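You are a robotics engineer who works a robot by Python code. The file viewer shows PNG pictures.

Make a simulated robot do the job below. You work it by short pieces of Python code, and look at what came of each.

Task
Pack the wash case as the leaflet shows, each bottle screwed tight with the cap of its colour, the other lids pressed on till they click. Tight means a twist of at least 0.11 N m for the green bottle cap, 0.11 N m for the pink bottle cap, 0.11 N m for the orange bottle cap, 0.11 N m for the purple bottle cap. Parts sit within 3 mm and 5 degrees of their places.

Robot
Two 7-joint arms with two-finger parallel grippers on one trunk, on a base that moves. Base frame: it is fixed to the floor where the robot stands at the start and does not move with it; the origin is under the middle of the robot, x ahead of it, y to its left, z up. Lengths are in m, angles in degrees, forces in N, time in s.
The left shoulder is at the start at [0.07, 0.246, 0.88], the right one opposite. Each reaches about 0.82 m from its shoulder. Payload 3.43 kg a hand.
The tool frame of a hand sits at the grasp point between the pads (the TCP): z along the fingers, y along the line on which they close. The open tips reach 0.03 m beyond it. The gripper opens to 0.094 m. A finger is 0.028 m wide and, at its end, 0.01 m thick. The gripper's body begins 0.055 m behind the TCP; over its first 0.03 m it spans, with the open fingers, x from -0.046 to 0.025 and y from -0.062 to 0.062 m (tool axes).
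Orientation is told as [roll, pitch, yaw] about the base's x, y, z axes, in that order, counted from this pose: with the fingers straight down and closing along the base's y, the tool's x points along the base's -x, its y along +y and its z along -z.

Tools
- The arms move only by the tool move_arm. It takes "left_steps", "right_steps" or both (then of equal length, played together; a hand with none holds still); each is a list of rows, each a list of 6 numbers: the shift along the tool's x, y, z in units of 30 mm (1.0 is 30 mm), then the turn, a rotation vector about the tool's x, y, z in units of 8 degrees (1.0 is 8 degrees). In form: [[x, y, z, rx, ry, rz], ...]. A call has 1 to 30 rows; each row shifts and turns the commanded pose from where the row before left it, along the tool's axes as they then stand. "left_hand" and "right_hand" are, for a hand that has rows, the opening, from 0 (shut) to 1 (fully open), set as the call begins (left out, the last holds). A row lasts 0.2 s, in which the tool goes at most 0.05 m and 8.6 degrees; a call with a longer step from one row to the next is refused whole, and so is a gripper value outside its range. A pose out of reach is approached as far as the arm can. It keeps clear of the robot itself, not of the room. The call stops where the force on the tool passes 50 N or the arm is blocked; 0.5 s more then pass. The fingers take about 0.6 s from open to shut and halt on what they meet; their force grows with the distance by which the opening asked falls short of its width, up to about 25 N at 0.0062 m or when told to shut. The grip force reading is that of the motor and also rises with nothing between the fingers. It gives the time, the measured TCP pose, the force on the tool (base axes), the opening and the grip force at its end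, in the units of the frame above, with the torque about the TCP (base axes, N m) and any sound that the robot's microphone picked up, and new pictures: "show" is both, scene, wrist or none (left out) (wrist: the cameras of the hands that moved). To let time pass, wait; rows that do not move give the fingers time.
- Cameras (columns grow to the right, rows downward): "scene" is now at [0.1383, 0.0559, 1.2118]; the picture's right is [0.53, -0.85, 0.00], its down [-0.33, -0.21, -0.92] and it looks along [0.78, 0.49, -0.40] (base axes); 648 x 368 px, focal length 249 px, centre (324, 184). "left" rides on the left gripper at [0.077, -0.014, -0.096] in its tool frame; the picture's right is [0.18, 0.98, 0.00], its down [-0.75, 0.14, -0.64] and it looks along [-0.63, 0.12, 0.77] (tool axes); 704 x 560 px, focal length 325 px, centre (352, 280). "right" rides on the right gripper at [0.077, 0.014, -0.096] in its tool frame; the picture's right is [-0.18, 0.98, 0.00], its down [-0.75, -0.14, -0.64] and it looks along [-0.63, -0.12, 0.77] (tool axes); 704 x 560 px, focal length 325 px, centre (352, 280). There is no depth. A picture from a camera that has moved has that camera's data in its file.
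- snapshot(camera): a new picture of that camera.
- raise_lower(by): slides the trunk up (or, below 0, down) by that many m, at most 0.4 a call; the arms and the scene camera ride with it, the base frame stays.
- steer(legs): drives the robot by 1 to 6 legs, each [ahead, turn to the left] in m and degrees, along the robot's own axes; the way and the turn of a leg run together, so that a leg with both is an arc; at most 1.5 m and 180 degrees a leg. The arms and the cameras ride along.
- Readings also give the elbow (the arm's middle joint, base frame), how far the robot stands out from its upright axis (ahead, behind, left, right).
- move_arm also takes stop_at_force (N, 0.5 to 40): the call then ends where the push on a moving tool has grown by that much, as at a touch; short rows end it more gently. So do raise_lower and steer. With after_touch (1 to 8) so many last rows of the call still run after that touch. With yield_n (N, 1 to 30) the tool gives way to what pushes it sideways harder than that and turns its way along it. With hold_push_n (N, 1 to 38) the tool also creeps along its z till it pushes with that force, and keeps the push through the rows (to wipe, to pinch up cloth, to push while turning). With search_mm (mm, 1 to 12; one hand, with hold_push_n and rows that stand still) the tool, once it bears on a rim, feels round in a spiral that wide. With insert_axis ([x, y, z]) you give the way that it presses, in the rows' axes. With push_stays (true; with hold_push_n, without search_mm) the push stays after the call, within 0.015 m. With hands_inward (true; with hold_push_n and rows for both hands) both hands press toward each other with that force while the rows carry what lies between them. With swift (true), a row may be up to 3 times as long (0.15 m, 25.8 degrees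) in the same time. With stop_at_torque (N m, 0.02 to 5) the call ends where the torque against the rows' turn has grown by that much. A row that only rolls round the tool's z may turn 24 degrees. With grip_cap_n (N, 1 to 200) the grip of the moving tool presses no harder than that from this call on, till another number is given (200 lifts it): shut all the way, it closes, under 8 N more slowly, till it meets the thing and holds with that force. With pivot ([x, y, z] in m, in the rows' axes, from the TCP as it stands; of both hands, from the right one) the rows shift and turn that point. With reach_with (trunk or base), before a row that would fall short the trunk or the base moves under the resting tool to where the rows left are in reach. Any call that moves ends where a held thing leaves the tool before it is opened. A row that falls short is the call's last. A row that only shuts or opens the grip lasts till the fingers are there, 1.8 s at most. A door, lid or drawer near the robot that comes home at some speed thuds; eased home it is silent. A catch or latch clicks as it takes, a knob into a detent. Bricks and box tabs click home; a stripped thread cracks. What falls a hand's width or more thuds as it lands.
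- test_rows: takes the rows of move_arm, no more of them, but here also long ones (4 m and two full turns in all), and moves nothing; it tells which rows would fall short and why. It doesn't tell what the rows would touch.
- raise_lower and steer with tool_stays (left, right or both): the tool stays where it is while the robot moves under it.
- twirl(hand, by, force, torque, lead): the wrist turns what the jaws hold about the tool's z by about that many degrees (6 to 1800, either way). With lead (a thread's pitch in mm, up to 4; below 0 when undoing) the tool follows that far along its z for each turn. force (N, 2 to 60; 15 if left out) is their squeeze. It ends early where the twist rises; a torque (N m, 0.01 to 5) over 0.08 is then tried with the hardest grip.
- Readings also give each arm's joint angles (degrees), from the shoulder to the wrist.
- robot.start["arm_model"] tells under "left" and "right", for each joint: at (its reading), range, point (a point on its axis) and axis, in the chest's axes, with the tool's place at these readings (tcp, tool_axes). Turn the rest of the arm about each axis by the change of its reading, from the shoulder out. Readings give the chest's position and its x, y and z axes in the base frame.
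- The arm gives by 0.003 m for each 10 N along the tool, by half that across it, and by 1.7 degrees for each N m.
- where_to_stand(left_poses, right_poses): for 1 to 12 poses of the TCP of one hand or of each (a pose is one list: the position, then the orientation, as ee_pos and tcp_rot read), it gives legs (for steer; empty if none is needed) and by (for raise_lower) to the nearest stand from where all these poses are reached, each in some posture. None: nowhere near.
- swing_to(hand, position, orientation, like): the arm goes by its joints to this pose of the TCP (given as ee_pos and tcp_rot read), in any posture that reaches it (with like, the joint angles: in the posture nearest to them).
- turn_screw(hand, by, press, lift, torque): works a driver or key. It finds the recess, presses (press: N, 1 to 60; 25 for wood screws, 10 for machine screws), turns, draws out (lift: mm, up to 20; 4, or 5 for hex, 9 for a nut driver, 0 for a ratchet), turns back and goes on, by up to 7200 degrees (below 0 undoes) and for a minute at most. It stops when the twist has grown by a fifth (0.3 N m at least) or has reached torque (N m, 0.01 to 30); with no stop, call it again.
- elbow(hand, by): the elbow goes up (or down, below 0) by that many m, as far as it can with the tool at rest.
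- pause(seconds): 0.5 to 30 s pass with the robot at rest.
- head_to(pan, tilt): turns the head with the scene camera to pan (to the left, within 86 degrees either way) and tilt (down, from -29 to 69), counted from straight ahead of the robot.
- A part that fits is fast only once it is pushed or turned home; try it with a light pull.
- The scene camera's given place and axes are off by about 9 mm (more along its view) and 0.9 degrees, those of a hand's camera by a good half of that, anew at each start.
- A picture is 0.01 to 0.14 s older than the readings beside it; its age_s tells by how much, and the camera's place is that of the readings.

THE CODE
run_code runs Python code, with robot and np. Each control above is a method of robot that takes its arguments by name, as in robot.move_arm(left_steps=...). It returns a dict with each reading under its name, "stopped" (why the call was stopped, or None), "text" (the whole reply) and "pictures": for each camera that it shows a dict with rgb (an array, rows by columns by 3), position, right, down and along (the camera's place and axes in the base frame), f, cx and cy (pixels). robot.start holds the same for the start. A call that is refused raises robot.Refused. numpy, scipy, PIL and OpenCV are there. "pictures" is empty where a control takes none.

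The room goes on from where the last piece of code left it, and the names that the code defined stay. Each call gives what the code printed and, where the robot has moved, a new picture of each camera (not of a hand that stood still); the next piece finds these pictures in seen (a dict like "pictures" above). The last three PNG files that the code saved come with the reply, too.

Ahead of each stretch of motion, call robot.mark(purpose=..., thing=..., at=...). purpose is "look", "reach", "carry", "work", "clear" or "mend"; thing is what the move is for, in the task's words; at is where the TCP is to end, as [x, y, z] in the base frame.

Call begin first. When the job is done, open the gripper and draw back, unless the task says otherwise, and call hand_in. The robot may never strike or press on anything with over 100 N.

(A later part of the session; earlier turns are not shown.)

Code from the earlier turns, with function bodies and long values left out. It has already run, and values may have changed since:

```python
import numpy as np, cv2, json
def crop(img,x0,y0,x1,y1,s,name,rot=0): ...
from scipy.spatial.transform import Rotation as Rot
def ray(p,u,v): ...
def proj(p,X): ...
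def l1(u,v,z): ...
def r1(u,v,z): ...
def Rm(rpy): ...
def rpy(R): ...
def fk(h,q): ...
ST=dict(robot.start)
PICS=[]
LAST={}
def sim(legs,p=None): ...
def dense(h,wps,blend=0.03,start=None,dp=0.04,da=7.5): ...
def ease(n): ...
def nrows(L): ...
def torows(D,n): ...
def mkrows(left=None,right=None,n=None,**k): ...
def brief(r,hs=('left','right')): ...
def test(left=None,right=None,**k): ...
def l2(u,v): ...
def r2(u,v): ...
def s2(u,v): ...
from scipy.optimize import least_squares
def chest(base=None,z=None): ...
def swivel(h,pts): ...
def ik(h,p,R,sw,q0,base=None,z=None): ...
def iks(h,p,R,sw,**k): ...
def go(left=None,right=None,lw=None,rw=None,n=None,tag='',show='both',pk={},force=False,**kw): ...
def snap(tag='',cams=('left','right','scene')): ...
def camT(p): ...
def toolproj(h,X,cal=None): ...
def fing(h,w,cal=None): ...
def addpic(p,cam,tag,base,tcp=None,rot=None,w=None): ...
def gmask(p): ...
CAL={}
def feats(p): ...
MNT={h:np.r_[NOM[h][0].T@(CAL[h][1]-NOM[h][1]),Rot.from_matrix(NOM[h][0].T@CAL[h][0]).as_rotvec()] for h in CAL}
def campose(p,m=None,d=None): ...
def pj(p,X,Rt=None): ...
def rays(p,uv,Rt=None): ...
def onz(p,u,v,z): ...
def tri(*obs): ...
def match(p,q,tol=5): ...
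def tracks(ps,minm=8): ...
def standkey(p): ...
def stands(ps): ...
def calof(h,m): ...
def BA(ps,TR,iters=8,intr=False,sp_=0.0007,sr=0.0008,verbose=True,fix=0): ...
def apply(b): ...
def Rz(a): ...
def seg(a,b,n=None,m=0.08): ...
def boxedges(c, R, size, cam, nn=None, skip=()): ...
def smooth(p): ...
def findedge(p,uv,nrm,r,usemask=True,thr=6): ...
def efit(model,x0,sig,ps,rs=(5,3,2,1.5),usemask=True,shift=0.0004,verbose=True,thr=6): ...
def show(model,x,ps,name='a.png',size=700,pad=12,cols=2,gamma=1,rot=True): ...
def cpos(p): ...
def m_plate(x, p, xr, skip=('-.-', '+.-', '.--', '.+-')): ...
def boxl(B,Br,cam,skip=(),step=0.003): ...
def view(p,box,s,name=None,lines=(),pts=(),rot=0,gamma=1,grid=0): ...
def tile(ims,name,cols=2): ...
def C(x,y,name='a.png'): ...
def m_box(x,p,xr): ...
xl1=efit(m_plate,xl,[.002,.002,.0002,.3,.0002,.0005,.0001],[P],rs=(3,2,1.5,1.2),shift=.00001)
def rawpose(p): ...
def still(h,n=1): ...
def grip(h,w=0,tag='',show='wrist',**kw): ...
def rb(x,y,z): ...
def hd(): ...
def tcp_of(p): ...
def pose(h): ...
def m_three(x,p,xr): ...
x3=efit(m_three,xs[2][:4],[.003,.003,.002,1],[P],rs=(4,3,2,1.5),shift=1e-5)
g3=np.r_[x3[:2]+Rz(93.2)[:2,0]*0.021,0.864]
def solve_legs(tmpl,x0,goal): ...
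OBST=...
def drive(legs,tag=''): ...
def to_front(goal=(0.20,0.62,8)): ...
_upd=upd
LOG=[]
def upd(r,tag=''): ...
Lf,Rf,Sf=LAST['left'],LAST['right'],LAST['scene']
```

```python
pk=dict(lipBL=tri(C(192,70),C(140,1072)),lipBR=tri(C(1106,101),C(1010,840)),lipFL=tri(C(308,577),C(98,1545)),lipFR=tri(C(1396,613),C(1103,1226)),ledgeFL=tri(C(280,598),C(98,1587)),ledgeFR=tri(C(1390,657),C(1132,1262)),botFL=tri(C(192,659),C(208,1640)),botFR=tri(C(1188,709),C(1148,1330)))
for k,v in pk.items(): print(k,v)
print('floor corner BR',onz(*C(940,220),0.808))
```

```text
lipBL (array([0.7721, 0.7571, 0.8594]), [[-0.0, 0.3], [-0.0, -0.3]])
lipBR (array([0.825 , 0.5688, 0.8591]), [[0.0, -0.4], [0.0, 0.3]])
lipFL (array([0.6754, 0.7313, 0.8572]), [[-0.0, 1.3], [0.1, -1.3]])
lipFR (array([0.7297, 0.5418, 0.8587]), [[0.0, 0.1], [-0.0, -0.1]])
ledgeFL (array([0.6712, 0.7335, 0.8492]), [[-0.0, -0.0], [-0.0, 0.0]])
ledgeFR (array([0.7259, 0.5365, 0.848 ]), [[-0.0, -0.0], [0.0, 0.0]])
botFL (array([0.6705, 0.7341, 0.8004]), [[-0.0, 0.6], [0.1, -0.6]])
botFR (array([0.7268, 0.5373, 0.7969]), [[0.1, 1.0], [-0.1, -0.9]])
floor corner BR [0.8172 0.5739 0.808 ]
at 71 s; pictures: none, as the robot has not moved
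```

```python
def hidden(X,cam,occ):
    hid=np.zeros(len(X),bool)
    for o in occ:
        if o[0]=='box':
            _,c,R,size=o;h=np.array(size)/2-2e-4;a=(X-c)@R;d=(cam-X)@R;d=np.where(np.abs(d)<1e-9,1e-9,d)
            t1=(-h-a)/d;t2=(h-a)/d;lo=np.minimum(t1,t2).max(1);hi=np.maximum(t1,t2).min(1);hid|=(hi>np.maximum(lo,1e-4))&(lo<1)
        else:
            _,c,R,(r,H)=o;a=(X-c)@R;d=(cam-X)@R;r=r-2e-4;A=(d[:,:2]**2).sum(1)+1e-12;B=(a[:,:2]*d[:,:2]).sum(1);Cc=(a[:,:2]**2).sum(1)-r*r;D=B*B-A*Cc;s=np.sqrt(np.maximum(D,0))
            dz=np.where(np.abs(d[:,2])<1e-9,1e-9,d[:,2]);z1=(-H/2+2e-4-a[:,2])/dz;z2=(H/2-2e-4-a[:,2])/dz
            lo=np.maximum((-B-s)/A,np.minimum(z1,z2));hi=np.minimum((-B+s)/A,np.maximum(z1,z2));hid|=(D>0)&(hi>np.maximum(lo,1e-4))&(lo<1)
    return hid
def vismodel(geom):
    """geom(x,p)->(list of polylines with fixed counts, occluders)"""
    cache={}
    def m(x,p,xr):
        key=(p['id'],tuple(xr))
        if key not in cache:
            if len(cache)>200: cache.clear()
            L,occ=geom(xr,p);cam=cpos(p);runs=[];Rc=campose(p)[0]
            for i,l in enumerate(L):
                v=~hidden(l,cam,occ)&((l-cam)@Rc[:,2]>0.03);v=np.r_[False,v,False];e=np.flatnonzero(v[1:]!=v[:-1])
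                for a,b in zip(e[::2],e[1::2]):
                    a+=a>0;b-=b<len(l)
                    if b-a>=3: runs.append((i,a,b))
            cache[key]=runs
        L=geom(x,p)[0];return [L[i][a:b] for i,a,b in cache[key]]
    return m
def rect(a,b,z,na=20,nb=40,m=.04):
    return [seg([s*a/2,-b/2,z],[s*a/2,b/2,z],nb,m) for s in(-1,1)]+[seg([-a/2,s*b/2,z],[a/2,s*b/2,z],na,m*2) for s in(-1,1)]
def verts(a,b,z0,z1,n=10): return [seg([s*a/2,t*b/2,z0],[s*a/2,t*b/2,z1],n) for s in(-1,1) for t in(-1,1)]
OCC={}
def case_occ(x):
    c=x[:3];R=Rz(x[3]);Wl,Ll,Wi,Li,Wo,Lo,hl,H,hf=x[4:13];occ=[]
    for s in(-1,1):
        for W,L,z0,z1 in((Wl,Ll,-hl,0),(Wo,Lo,-H,-hl)):
            occ.append(('box',c+R@[s*(W+Wi)/4,0,(z0+z1)/2],R,[(W-Wi)/2,L,z1-z0]));occ.append(('box',c+R@[0,s*(L+Li)/4,(z0+z1)/2],R,[W,(L-Li)/2,z1-z0]))
    return occ
def g_case(x,p):
    c=x[:3];R=Rz(x[3]);Wl,Ll,Wi,Li,Wo,Lo,hl,H,hf=x[4:13]
    L=rect(Wl,Ll,0)+rect(Wi,Li,0)+rect(Wo,Lo,-hl)+rect(Wo,Lo,-H)+rect(Wi,Li,-hf)+verts(Wo,Lo,-H,-hl)+verts(Wi,Li,-hf,0)
    return [c+l@R.T for l in L],case_occ(x)+OCC.get(p['id'],[])
m_case=vismodel(g_case)
xc=efit(m_case,[.7503,.6497,.859,15.9,.1,.196,.093,.189,.1076,.2036,.01,.06,.055],[.002,.002,.002,.5]+[.002]*9,[Lf,Rf],rs=(2.5,1.5,1.2,1.2))
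show(m_case,xc,[Lf,Rf],size=1300,cols=1,gamma=.7)
```

```text
fit [ 0.75    0.6497  0.8597 15.8648  0.0989  0.1963  0.0939  0.1891  0.1076  0.2063  0.0105  0.0596  0.0558] 
  sd [0.0004 0.0003 0.0006 0.0344 0.0002 0.0003 0.0002 0.0003 0.0003 0.0003 0.0003 0.0004 0.0004] 
  n/med [(396, 0.26), (376, 0.2)]
at 71 s; pictures: a.png
```

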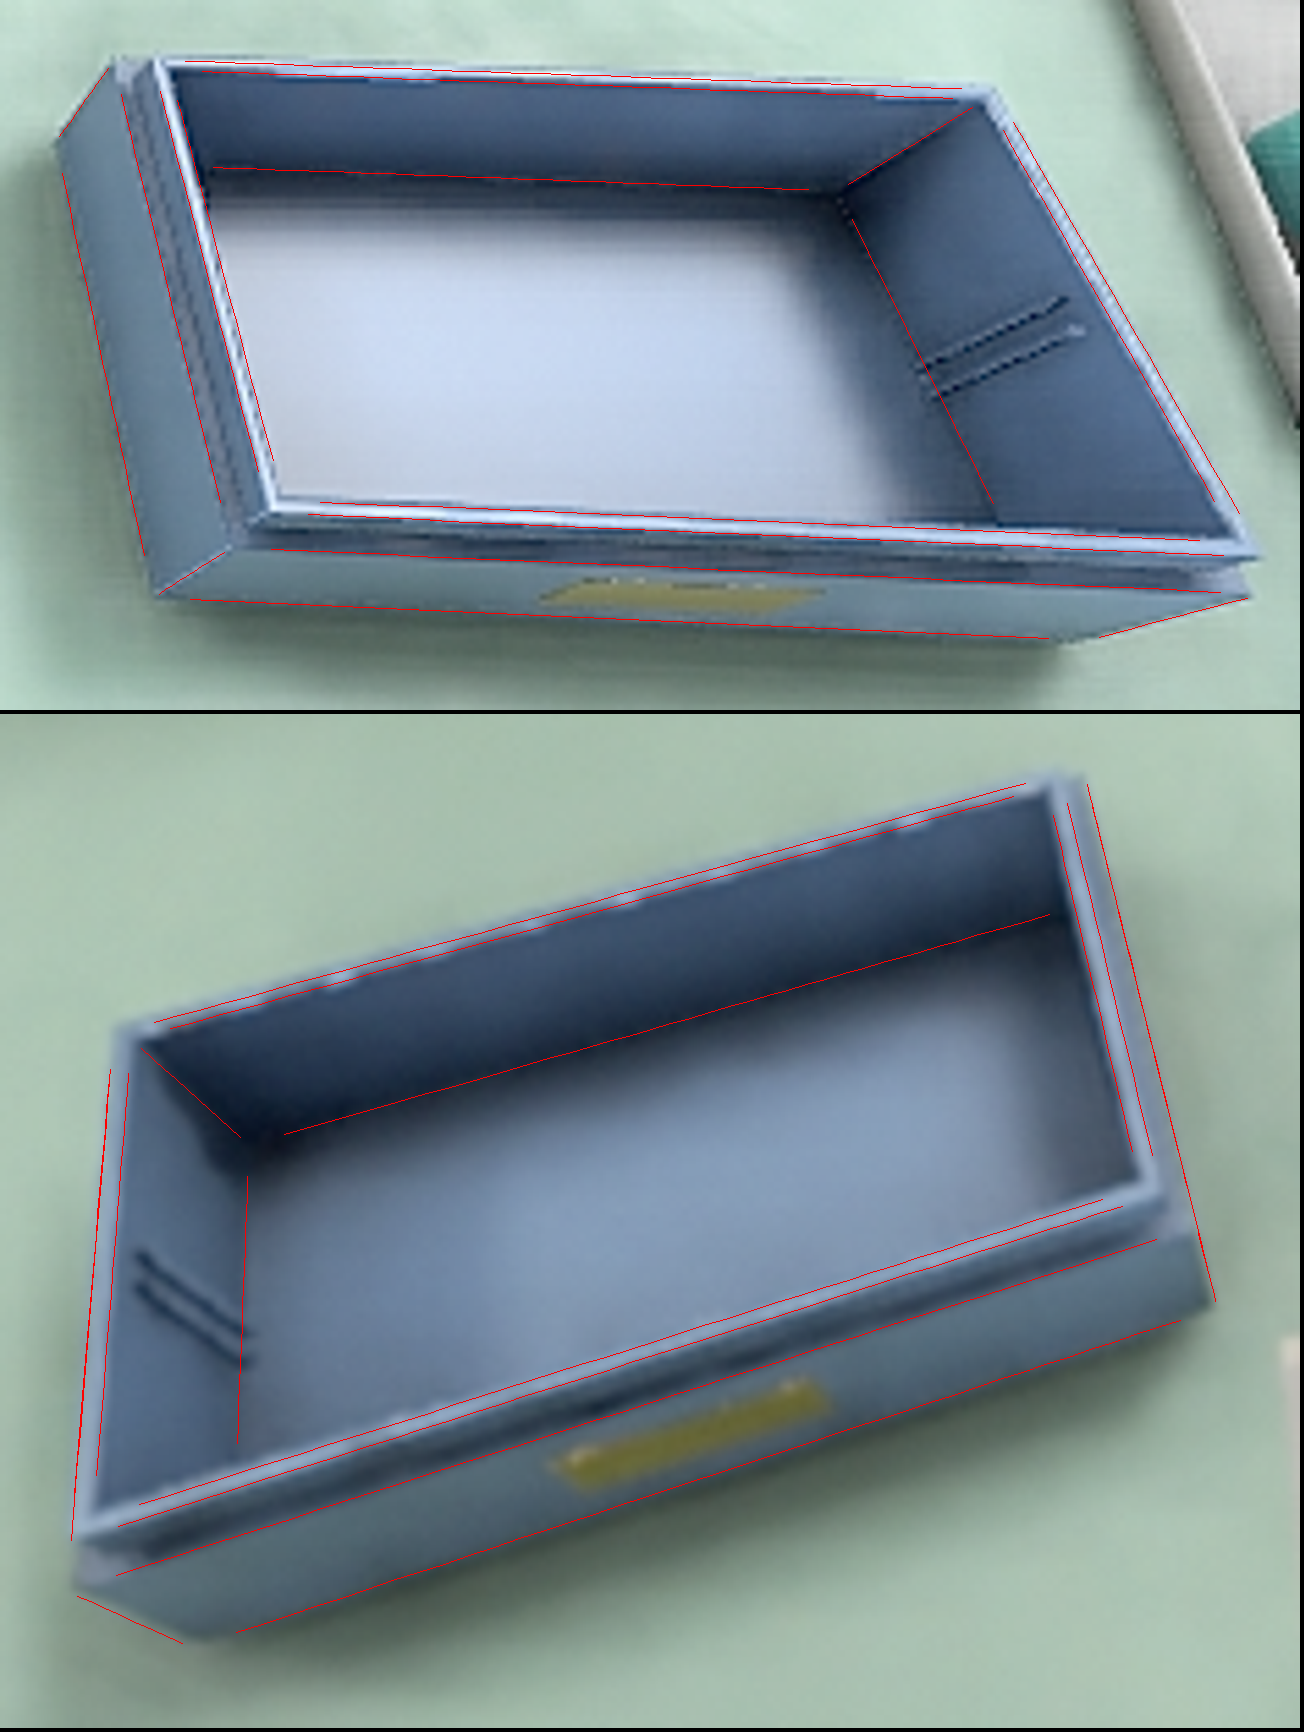

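```python
def cw(x,y,z=0,xc_=None):
    c=xc if xc_ is None else xc_;return c[:3]+Rz(c[3])@[x,y,z]
robot.mark(purpose="carry",thing="long divider",at=list(cw(0,0,.0025)))
r=go([(cw(-.01,.04,.17),[0,0,xc[3]-80]),(cw(0,0,.069),[0,0,xc[3]-90])],tag='hoverlong')
snap('hoverlong',['right'])
Pl=[p for p in PICS if p['tag']=='prelong' and p['cam']=='left'][0];Ph=LAST['left']
tile([view(Pl,(340,60,400,120),8,gamma=1),view(Pl,(325,165,385,225),8),view(Pl,(310,235,370,320),6),view(Ph,(345,95,405,175),8),view(Ph,(325,180,395,260),8)],'a.png',3)
```

```text
t 74.6 stopped: None base [0.2, 0.6183, 8.0] chest z 1.2074
  left [0.7509, 0.6452, 0.9287] [0.2, 0.2, -73.9] F [-0.2, -0.1, 1.1] M [-0.04, -0.06, 0.04] w 0.0024 g 25.1 elb [0.5207, 0.8578, 1.2484] q [101.4, -7.0, 52.9, 59.3, -36.6, -76.5, -5.4]
  extra {"left joints allow a turn about the tool's z of": [180.0, -160.0]}
at 75 s; pictures: scene, left, a.png
```

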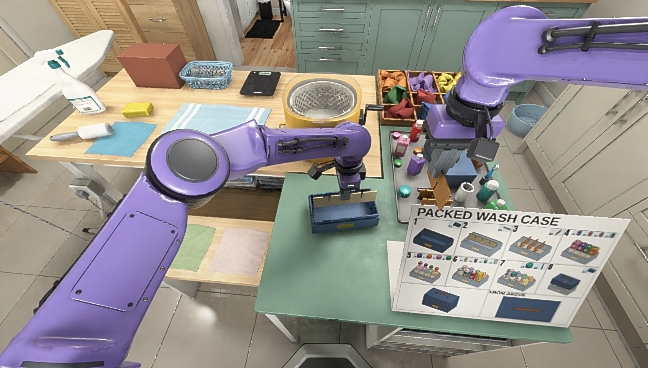

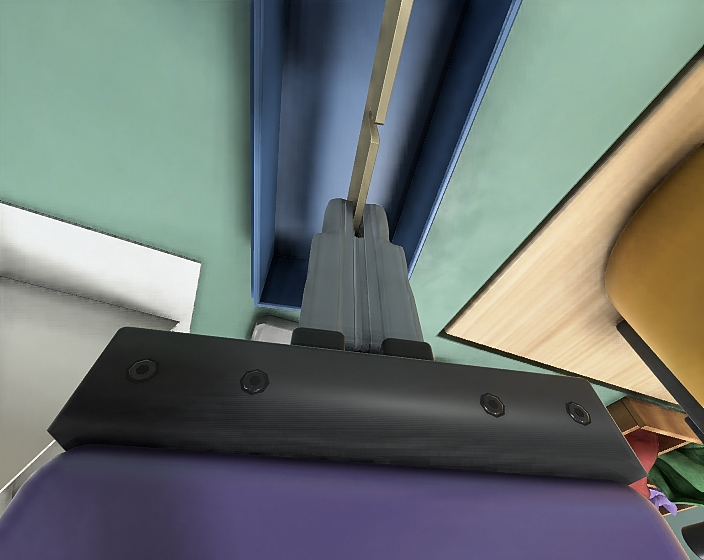

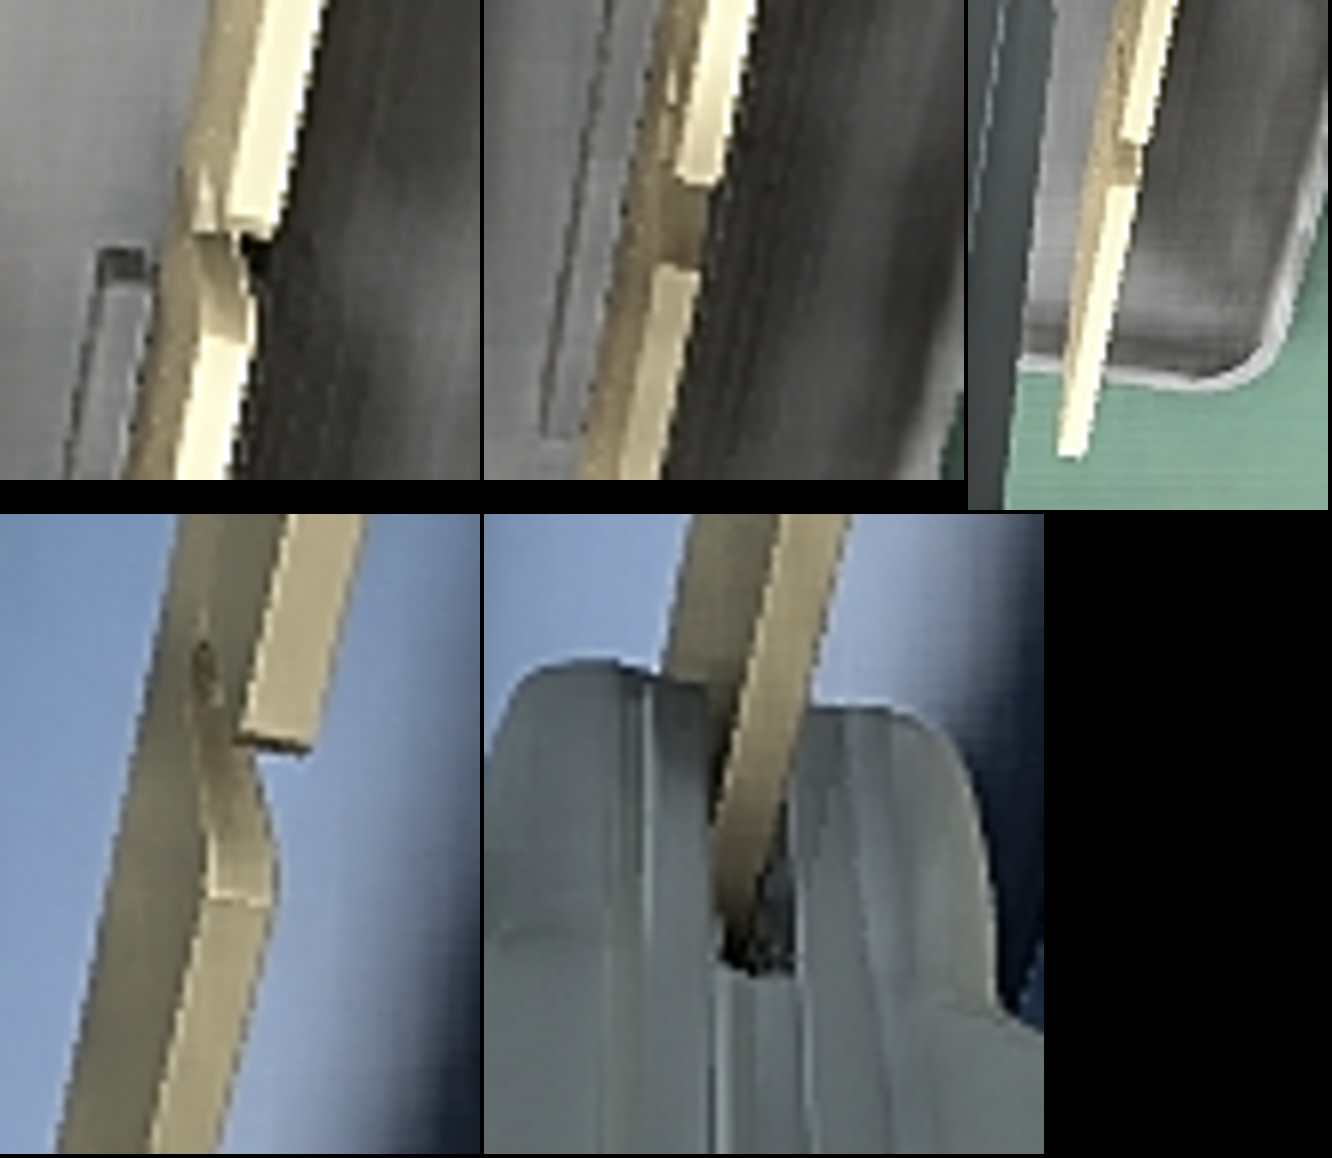

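```python
u=Rz(93.25)[:,0]
s=[(onz(*C(x,y),0.857)-np.r_[xl1[:2],.857])@u for x,y in[(255,222),(224,338),(697,183),(675,267),(1133,142),(1124,184),(1072,457)]];print(np.array(s),[(s[i]+s[i+1])/2 for i in(0,2,4)])
def toolray(h,u,v):
    R,t=CAL[h];return t,R@np.array([(u-351.5)/325,(v-279.5)/325,1])
def tool_on(h,u,v,ax,val):
    o,d=toolray(h,u,v);return o+d*(val-o[ax])/d[ax]
for x,y in[(277,737),(241,898)]: print(tool_on('left',*C(x,y)[1:],2,0.008))
def inhand(p):
    q={k:v for k,v in p.items() if k not in('d','_raw')};R,t=CAL[p['cam']];Rm_=Rot.from_rotvec(MNT[p['cam']][3:]).as_matrix();R0_=R@Rm_.T
    q['_raw']=(R0_,t-R0_@MNT[p['cam']][:3]);q['id']=p['id']+10000;return q
def m_lin(x,p,xr):
    # tool frame: y offset, yaw, ztop, pitch
    R=Rot.from_euler('zy',[x[1],x[3]],degrees=True).as_matrix();c=np.array([0,x[0],x[2]]);sd=-1 if p['cam']=='left' else 1
    L=[seg([a,s*.0015,0],[b,s*.0015,0],12) for s in(-1,1) for a,b in((.02,.044),(.053,.074))]+[seg([.02,sd*.0015,.05],[.08,sd*.0015,.05],20)]
    return [c+l@R.T for l in L]
Q=inhand(Ph);xin=efit(m_lin,[0,0,.008,0],[.001,1,.0007,.5],[Q],rs=(3,2,1.5),usemask=False,shift=1e-6)
def held_occ(p,h,c,size):
    t,R=tcp_of(LAST[h]);return ('box',t+R@c,R,size)
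OCC[Ph['id']]=[held_occ(Ph,'left',[0,0,.033],[.19,.006,.052])]
SIGP=[.004,.004,.002,.6]+[1e-6]*9
xc1=efit(m_case,xc,SIGP,[Ph],rs=(5,3,2,1.5),shift=1e-6)
print('tcp in case frame',Rz(xc1[3]).T@(pose('left')[0]-xc1[:3]),rpy(pose('left')[1]),xc1[3]-90)
show(m_case,xc1,[Ph],size=1000,gamma=.6)
view(LAST['right'],(370,60,600,240),6,'b.png',rot=180,gamma=.8)
```

```text
[-0.0478 -0.042  -0.0008  0.0054  0.0464  0.052   0.0936] [np.float64(-0.044893275706417095), np.float64(0.0022888932131022942), np.float64(0.0492327679642051)]
[ 0.0509 -0.001   0.008 ]
[ 0.0451 -0.001   0.008 ]
fit [-0.0007  0.1216  0.01   -0.95  ] 
  sd [0.0001 0.0947 0.0006 0.4828] 
  n/med [(65, 0.27)]
fit [ 0.7509  0.6453  0.8609 15.9222  0.0989  0.1963  0.0939  0.1891  0.1076  0.2063  0.0105  0.0596  0.0558] 
  sd [0.0002 0.0007 0.0001 0.0305 0.     0.     0.     0.     0.     0.     0.     0.     0.    ] 
  n/med [(227, 0.39)]
tcp in case frame [0.0007 0.0004 0.0678] [  0.148    0.1639 -73.9065] -74.07784442078102
at 75 s; pictures: a.png, b.png
```

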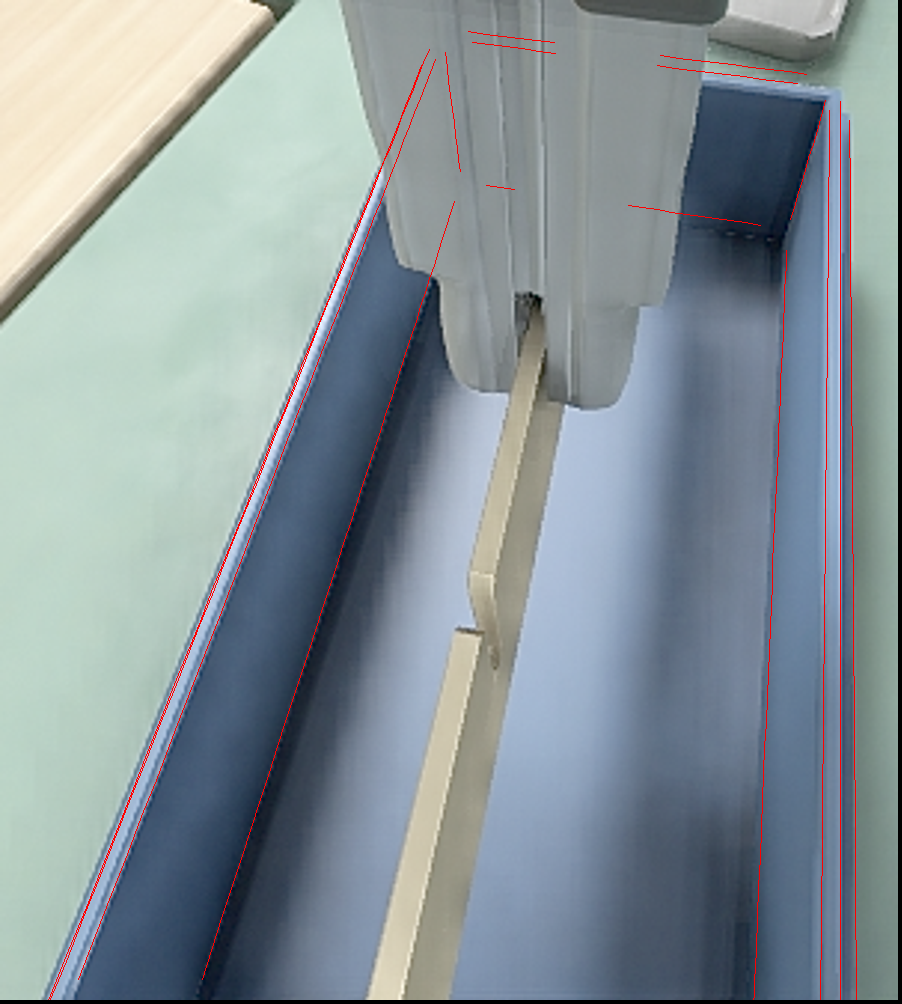

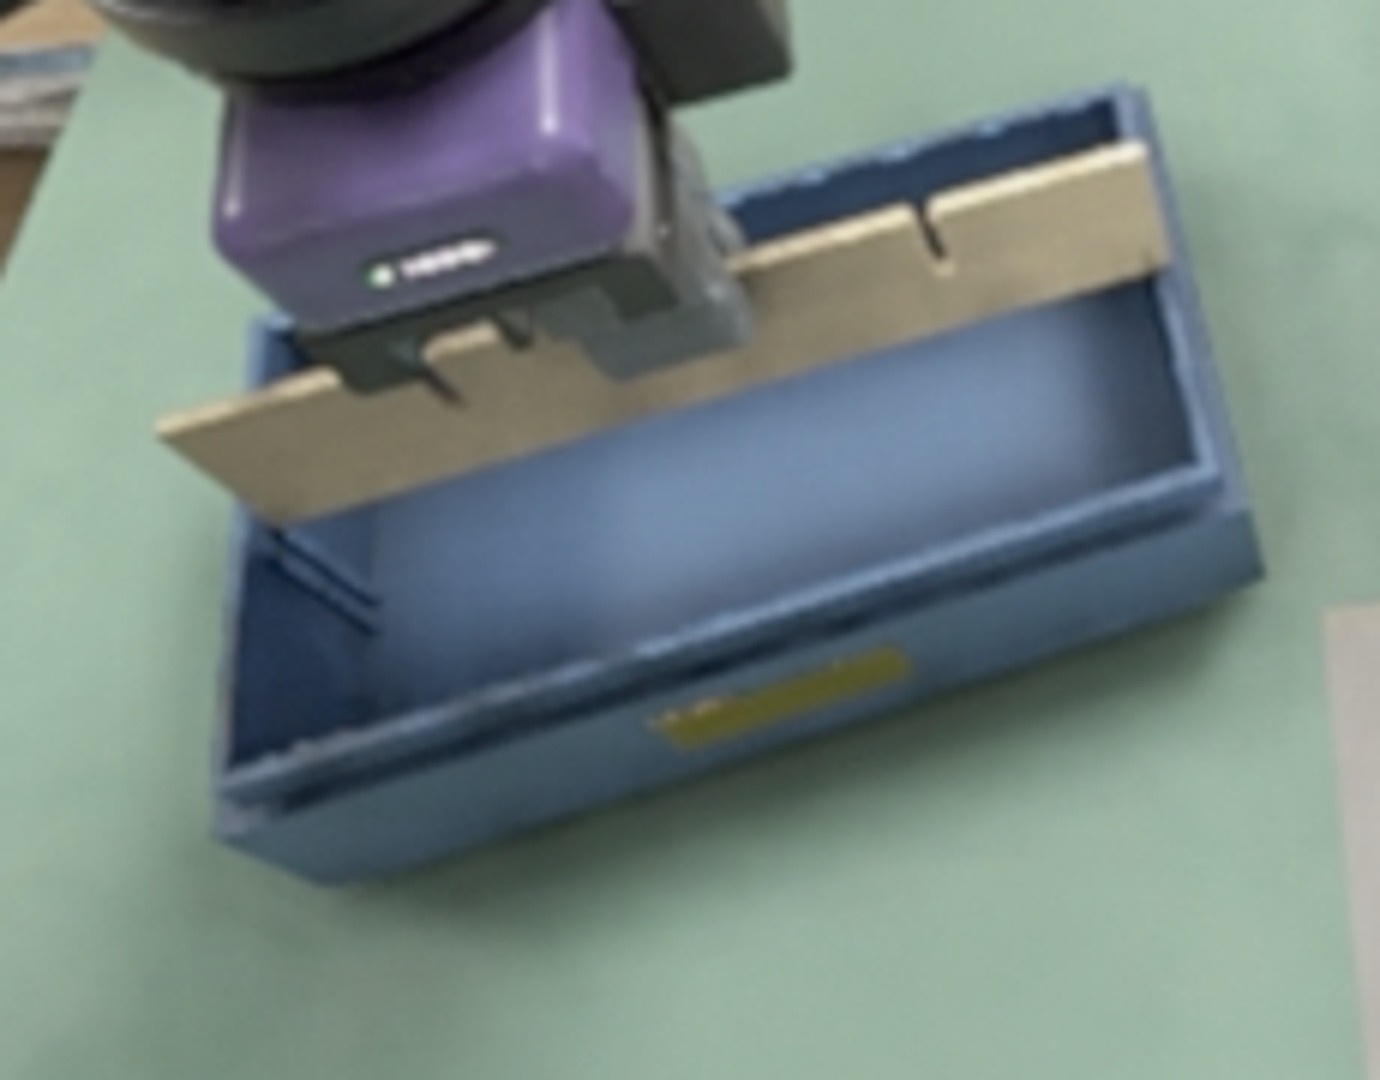

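```python
def gmask(p):
    m=np.full(p['rgb'].shape[:2],255,np.uint8)
    if p['cam']=='scene': return m
    h=p['cam']
    body={'left':[(0,445),(45,430),(118,325),(592,376),(655,480),(704,540),(704,560),(0,560)],'right':[(0,560),(70,450),(118,378),(518,336),(560,430),(615,520),(640,560)]}[h]
    cv2.fillPoly(m,[np.array(body,np.int32)],0)
    for s in(-1,1):
        y=p['w']/2
        for prof in(((y,.0305),(y+.011,.0305),(y+.011,-.05),(y,-.05)),((y,.008),(y+.0155,.008),(y+.017,-.04),(y,-.04))):
            X=[[x,s*yy,z] for x in(-.0145,.0145) for yy,z in prof]
            cv2.fillConvexPoly(m,cv2.convexHull(toolproj(h,X,CAL).round().astype(np.int32)),0)
        if p['w']>0.07:
            X=[[x,s*yy,z] for x in(-.016,.016) for yy,z in((y,-.035),(y+.024,-.035),(y+.024,-.09),(y,-.09))]
            cv2.fillConvexPoly(m,cv2.convexHull(toolproj(h,X,CAL).round().astype(np.int32)),0)
    return cv2.erode(m,np.ones((7,7),np.uint8))
Ph.pop('sm',None);Pr=LAST['right']
t,R=tcp_of(Ph);OCC[Pr['id']]=[held_occ(Pr,'left',[0,0,.033],[.19,.004,.052]),held_occ(Pr,'left',[0,0,-.01],[.03,.036,.08]),held_occ(Pr,'left',[0,0,-.11],[.1,.13,.12])]
xc1=efit(m_case,xc,[.002,.002,.002,.5]+[.001]*9,[Ph,Lf,Rf,Pr],rs=(3,2,1.5,1.2),shift=.0006)
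xc2=efit(m_case,xc1,SIGP,[Ph],rs=(3,2,1.5),shift=1e-6)
print('tcp in case frame (left pic)',Rz(xc2[3]).T@(t-xc2[:3]))
xc3=efit(m_case,xc1,[.002,.002,.0005,.3]+[1e-6]*9,[Pr],rs=(3,2,1.5),shift=1e-6)
def g_long(x,p):
    c=x[:3];Q=Rot.from_euler('yz',[x[5],x[3]],degrees=True).as_matrix();l=x[4]/2;s=np.sign((cpos(p)-c)@Q[:,1])*.0015
    L=[seg([-l,s,-.05],[l,s,-.05],40),seg([-l,-s,0],[l,-s,0],40),seg([-l,-s,-.05],[-l,-s,0],12),seg([l,-s,-.05],[l,-s,0],12),seg([-l,s,-.05],[-l,s,0],12),seg([l,s,-.05],[l,s,0],12)]
    return [c+a@Q.T for a in (L[0],L[1],L[4],L[3])],OCC[p['id']][1:]
m_long=vismodel(g_long)
xd=efit(m_long,[*(t+R@[.001,0,.009]),xc1[3]+90,.186,0],[.002,.002,.001,.3,.002,.5],[Pr],rs=(3,2,1.5),shift=1e-6)
print('divider in case frame (right pic)',Rz(xc3[3]).T@(xd[:3]-xc3[:3]))
tile([view(Ph,(240,150,440,320),4,None,[pj(Ph,l) for l in m_case(xc2,Ph,xc2)],rot=180,gamma=.6),view(Pr,(380,85,585,230),6,None,[pj(Pr,l) for l in m_case(xc3,Pr,xc3)+m_long(xd,Pr,xd)],rot=180)],'a.png',1)
```

```text
fit [ 0.7507  0.6491  0.8594 15.8334  0.1003  0.1904  0.0938  0.1901  0.1085  0.2066  0.0104  0.0595  0.0565] 
  sd [0.0004 0.0003 0.0005 0.0182 0.0002 0.0003 0.0002 0.0003 0.0002 0.0003 0.0001 0.0002 0.0002] 
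  n/med [(255, 0.15), (405, 0.29), (380, 0.18), (278, 0.14)]
fit [ 0.7503  0.6486  0.8593 15.8399  0.1003  0.1904  0.0938  0.1901  0.1085  0.2066  0.0104  0.0595  0.0565] 
  sd [0.0001 0.0002 0.0001 0.0235 0.     0.     0.     0.     0.     0.     0.     0.     0.    ] 
  n/med [(265, 0.19)]
tcp in case frame (left pic) [ 0.0004 -0.003   0.0694]
fit [ 0.7508  0.6493  0.8604 15.7428  0.1003  0.1904  0.0938  0.1901  0.1085  0.2066  0.0104  0.0595  0.0565] 
  sd [0.0001 0.0001 0.0003 0.0532 0.     0.     0.     0.     0.     0.     0.     0.     0.    ] 
  n/med [(287, 0.14)]
fit [  0.7488   0.6457   0.9194 105.7639   0.1862  -0.0325] 
  sd [0.0007 0.0011 0.0009 0.2826 0.0018 0.4625] 
  n/med [(23, 0.09)]
divider in case frame (right pic) [-0.003  -0.0029  0.059 ]
at 75 s; pictures: a.png
```

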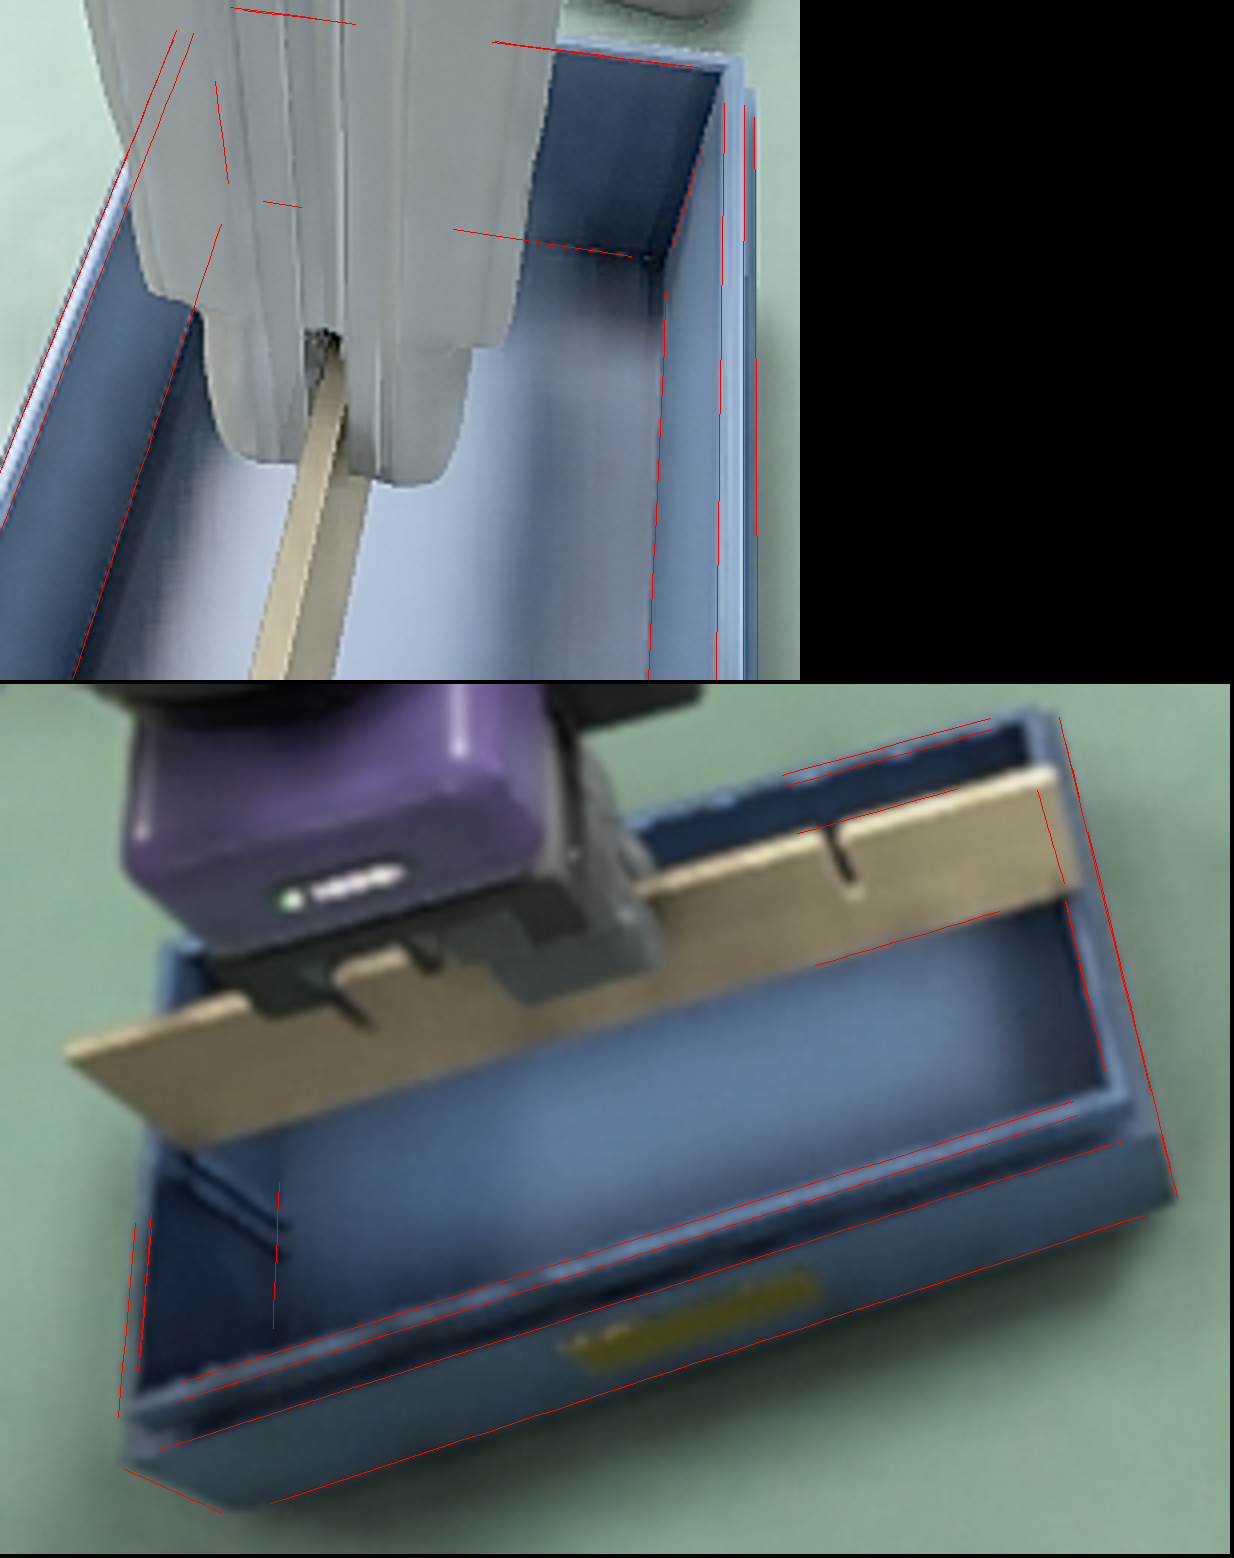

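```python
def on_plane(p,u,v,c,n):
    o,d=rays(p,[u,v]);return o+d*((c-o)@n)/(d@n)
tc=lambda X,c=None:Rz((xc if c is None else c)[3]).T@(X-(xc if c is None else c)[:3])
for nm,(x,y) in dict(LT=(68,1050),LB=(192,1151),RT=(1055,772),RB=(1081,891),slotR=(828,830)).items():
    print(nm,tc(on_plane(*C(x,y),t-Rz(xc3[3])[:,0]*.001,Rz(xc3[3])[:,0]),xc3))
xc=xc1.copy();xc[5]=xc[7]+xc[4]-xc[6];print(xc)
```

```text
LT [-0.0014  0.0857  0.0545]
LB [-0.0014  0.0873  0.002 ]
RT [-0.0014 -0.1002  0.055 ]
RB [-0.0014 -0.0989  0.0016]
slotR [-0.0014 -0.0547  0.0571]
[ 0.7507  0.6491  0.8594 15.8334  0.1003  0.1966  0.0938  0.1901  0.1085  0.2066  0.0104  0.0595  0.0565]
at 75 s; pictures: none, as the robot has not moved
```

```python
def outline(t,R,x0=.001,z0=.008,l=.093):
    L=[np.array([[x0-l,0,z0],[x0+l,0,z0],[x0+l,0,z0+.05],[x0-l,0,z0+.05],[x0-l,0,z0]])]+[np.array([[x0+k*.0475,0,z0],[x0+k*.0475,0,z0+.025]]) for k in(-1,0,1)]
    L+=[np.array([[.014,s*.0115,.008],[.014,s*.0115,.03],[-.014,s*.0115,.03],[-.014,s*.0115,.008]]) for s in(-1,1)]
    return [t+l@R.T for l in L]
Ps=LAST['scene']
tile([view(Pr,(380,85,585,230),6,None,[pj(Pr,l) for l in outline(t,R)],rot=180),view(Ps,(295,165,395,240),12,None,[pj(Ps,l) for l in outline(t,R)+m_case(xc,Ps,xc)])],'a.png',1)
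print(cpos(Pr),Pr['tcp'],Rf['tcp'],cpos(Rf),ST['right_ee_pos'])
```

```text
[0.5761 0.4906 1.2712] [0.6627 0.48   1.1703] [0.6627 0.4819 1.1693] [0.5756 0.4927 1.2706] [0.6627, 0.48, 1.1703]
at 75 s; pictures: a.png
```

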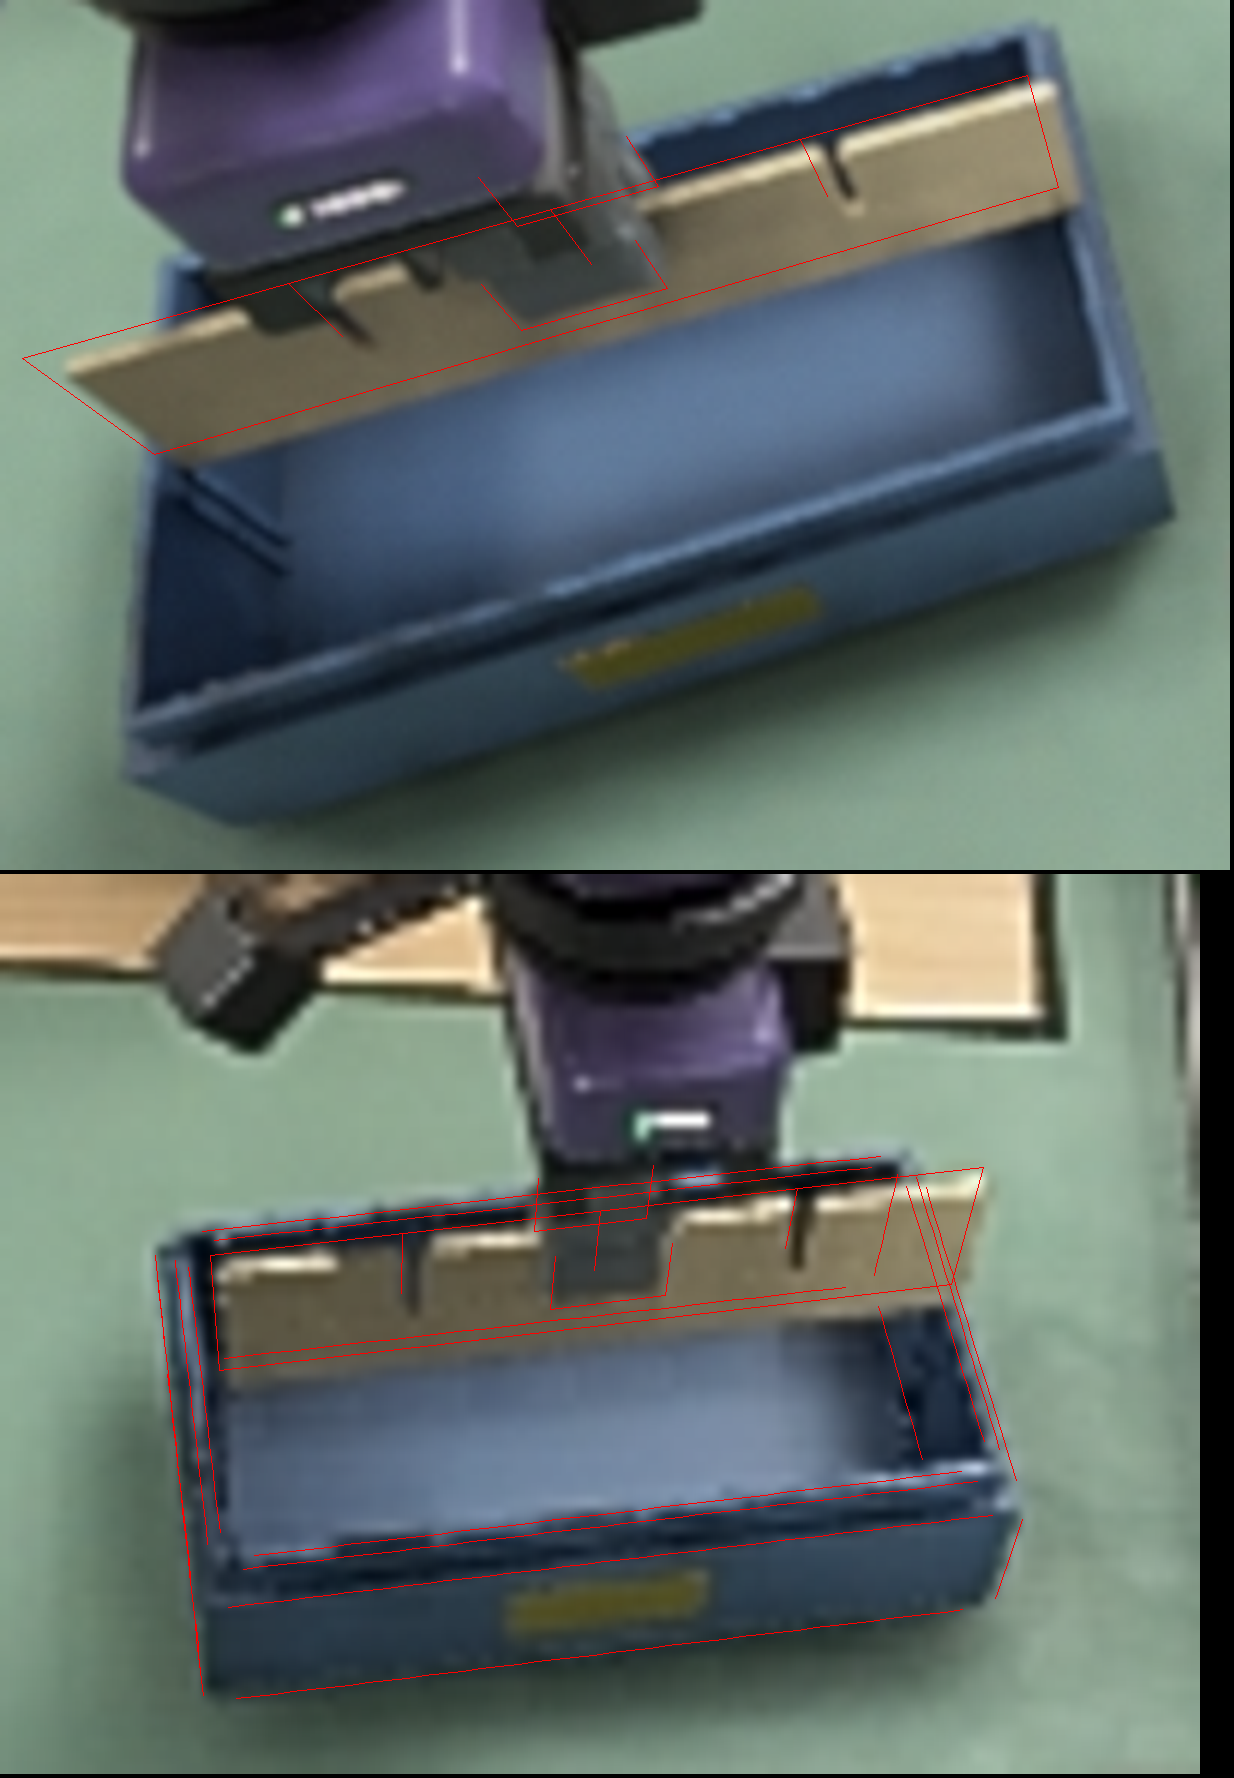

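```python
ls=[p for p in PICS if p['cam']=='left' and p['id']>=Pl['id']];print([(p['id'],p['tag'],p['t']) for p in ls])
rs_=[p for p in PICS if p['cam']=='right' and p['t']>49];print([(p['id'],p['tag'],p['t']) for p in rs_])
tile([view(p,(340,90,400,250),4,grid=10) for p in ls[1:]],'a.png',7)
tile([view(p,(275,50,365,260),3.3,grid=10) for p in rs_],'b.png',5)
```

```text
[(20, 'prelong', 36.8), (21, 'atlong', 38.0), (22, 'griplong', 38.6), (24, 'liftlong', 41.6), (34, 'front', 71.3), (38, 'hoverlong', 74.6)]
[(28, 'ats3', 49.3), (29, 'grips3', 49.9), (31, 'carry', 52.9), (35, 'front', 71.3), (39, 'hoverlong', 74.6)]
at 75 s; pictures: a.png, b.png
```

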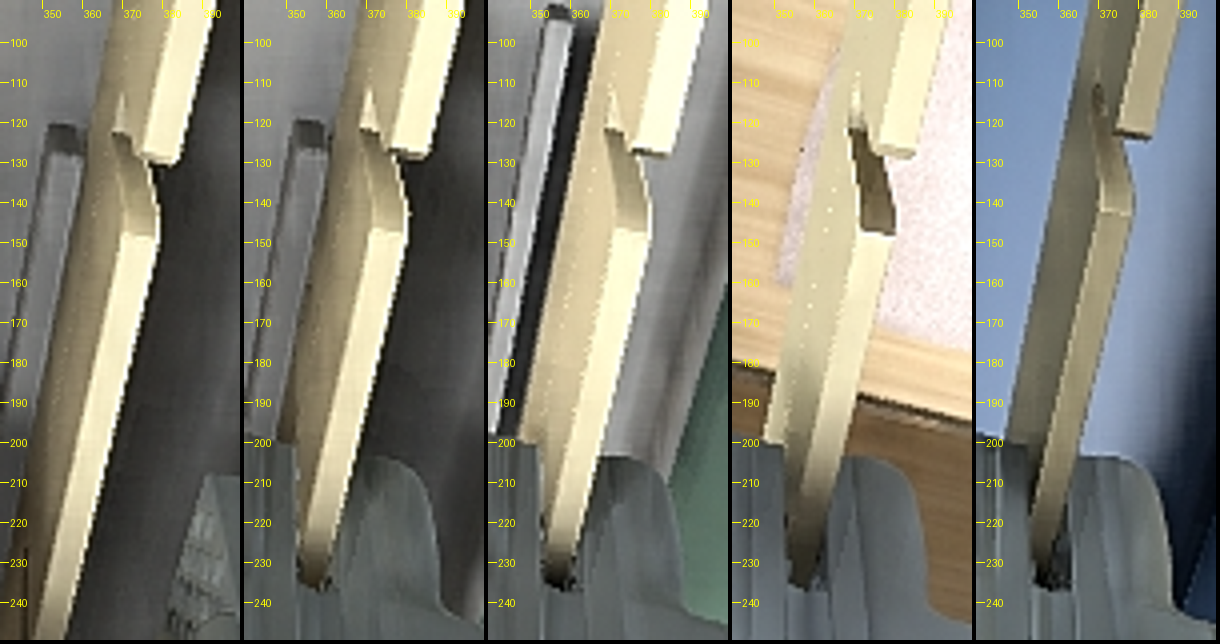

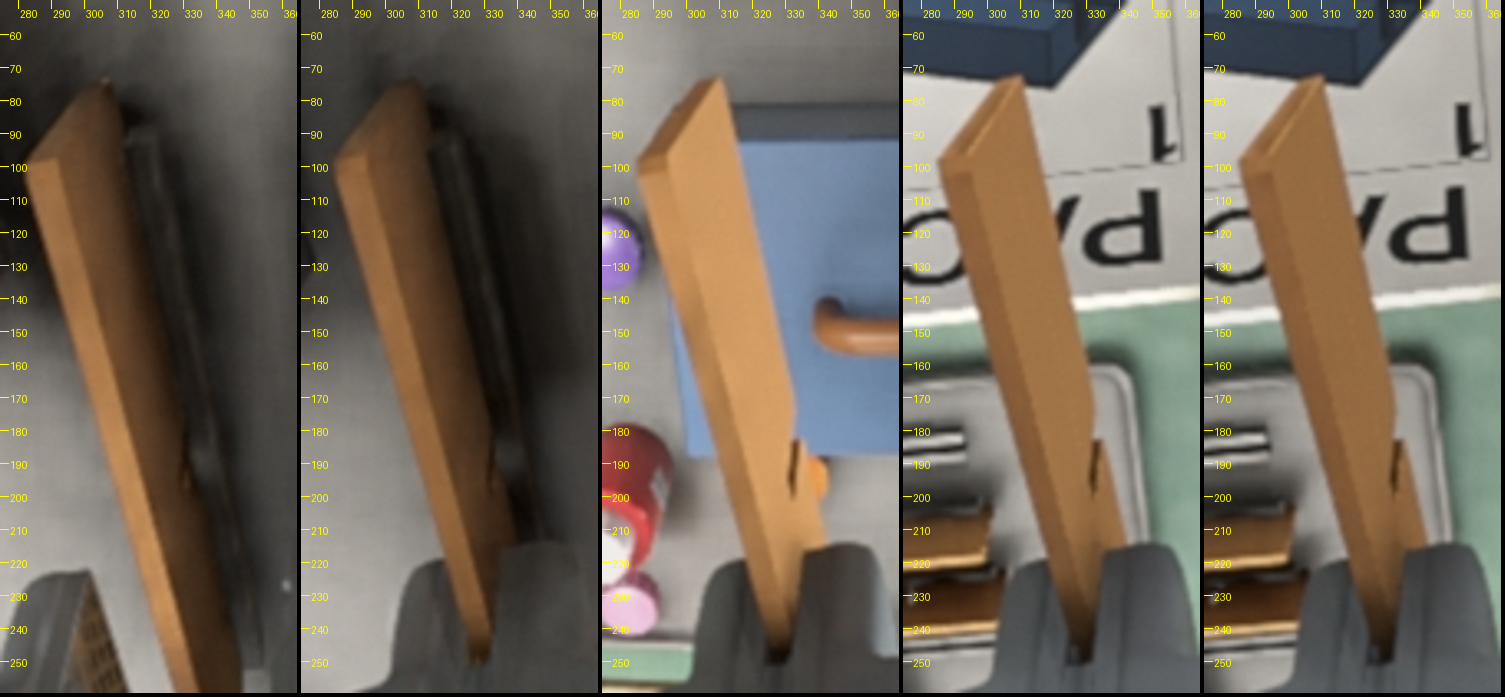

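```python
t,R=pose('left');Rc=Rz(xc[3])
t1=t+Rc@[-.0003,.0048,0];yaw=xc[3]-90+.1
r=go([(t1,[0,0,yaw])],tag='alignlong',show='none',n=2)
r=go([(np.r_[t1[:2],0.8645],[0,0,yaw])],tag='inslong',stop_at_force=4,pk=dict(dp=.006))
print(r['text'][:400]);snap('inslong',['right'])
view(LAST['right'],(370,60,600,240),6,'b.png',rot=180,gamma=.8)
```

```text
t 75.3 stopped: None base [0.2, 0.6183, 8.0] chest z 1.2073
  left [0.7487, 0.652, 0.9275] [-0.1, 0.0, -74.4] F [-0.5, 0.0, -0.3] M [-0.04, 0.02, 0.0] w 0.0024 g 25.4 elb [0.5218, 0.86, 1.2468] q [101.9, -5.8, 52.8, 61.0, -36.8, -75.9, -6.0]
  extra {"left joints allow a turn about the tool's z of": [180.0, -160.0]}
t 78.7 stopped: stopped in row 13 (left hand): the force on the tool changed by as much as was asked; the commanded pose now lies on the row's line, as far along as the tool got base [0.2, 0.6183, 8.0] chest z 1.2073
  left [0.7504, 0.6522, 0.8705] [0.0, -0.2, -74.1] F [-0.1, 0.9, 1.0] M [-0.07, -0.05, 0.01] w 0.0024 g 25.5 elb [0.5237, 0.8477, 1.2136] q [95.0, -8.9, 49.2, 55.3, -39.3, -70.8, -8.8]
  extra {"left joints allow a turn about the tool's z of": [170.0, -160.0], 'stopped in row 13 (left hand)': "the force on the tool changed by as much as was asked; the commanded pose now lies on the row's line, as far along as the tool got"}
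time: 78.7
left_ee_pos: [0.7504, 0.6522, 0.8705]
left_tcp_rot: [0.0, -0.2, -74.1]
left_wrist_force: [-0.1, 0.9, 1.0]
left_moment: [-0.07, -0.05, 0.01]
left_width: 0.0024
left_grip_force: 25.5
left_joint angles: [95.0, -8.9, 49.2, 55.3, -39.3, -70.8, -8.8]
left_elbow: [0.5237, 0.8477, 1.2136]
right_ee_pos: [0.6626, 0.4803, 1.1703]
right_tcp_rot: [0.1, -0.1, 8.1]
right_wrist_force: [0.0, 0.7, -1.5]
at 79 s; pictures: scene, left, b.png
```

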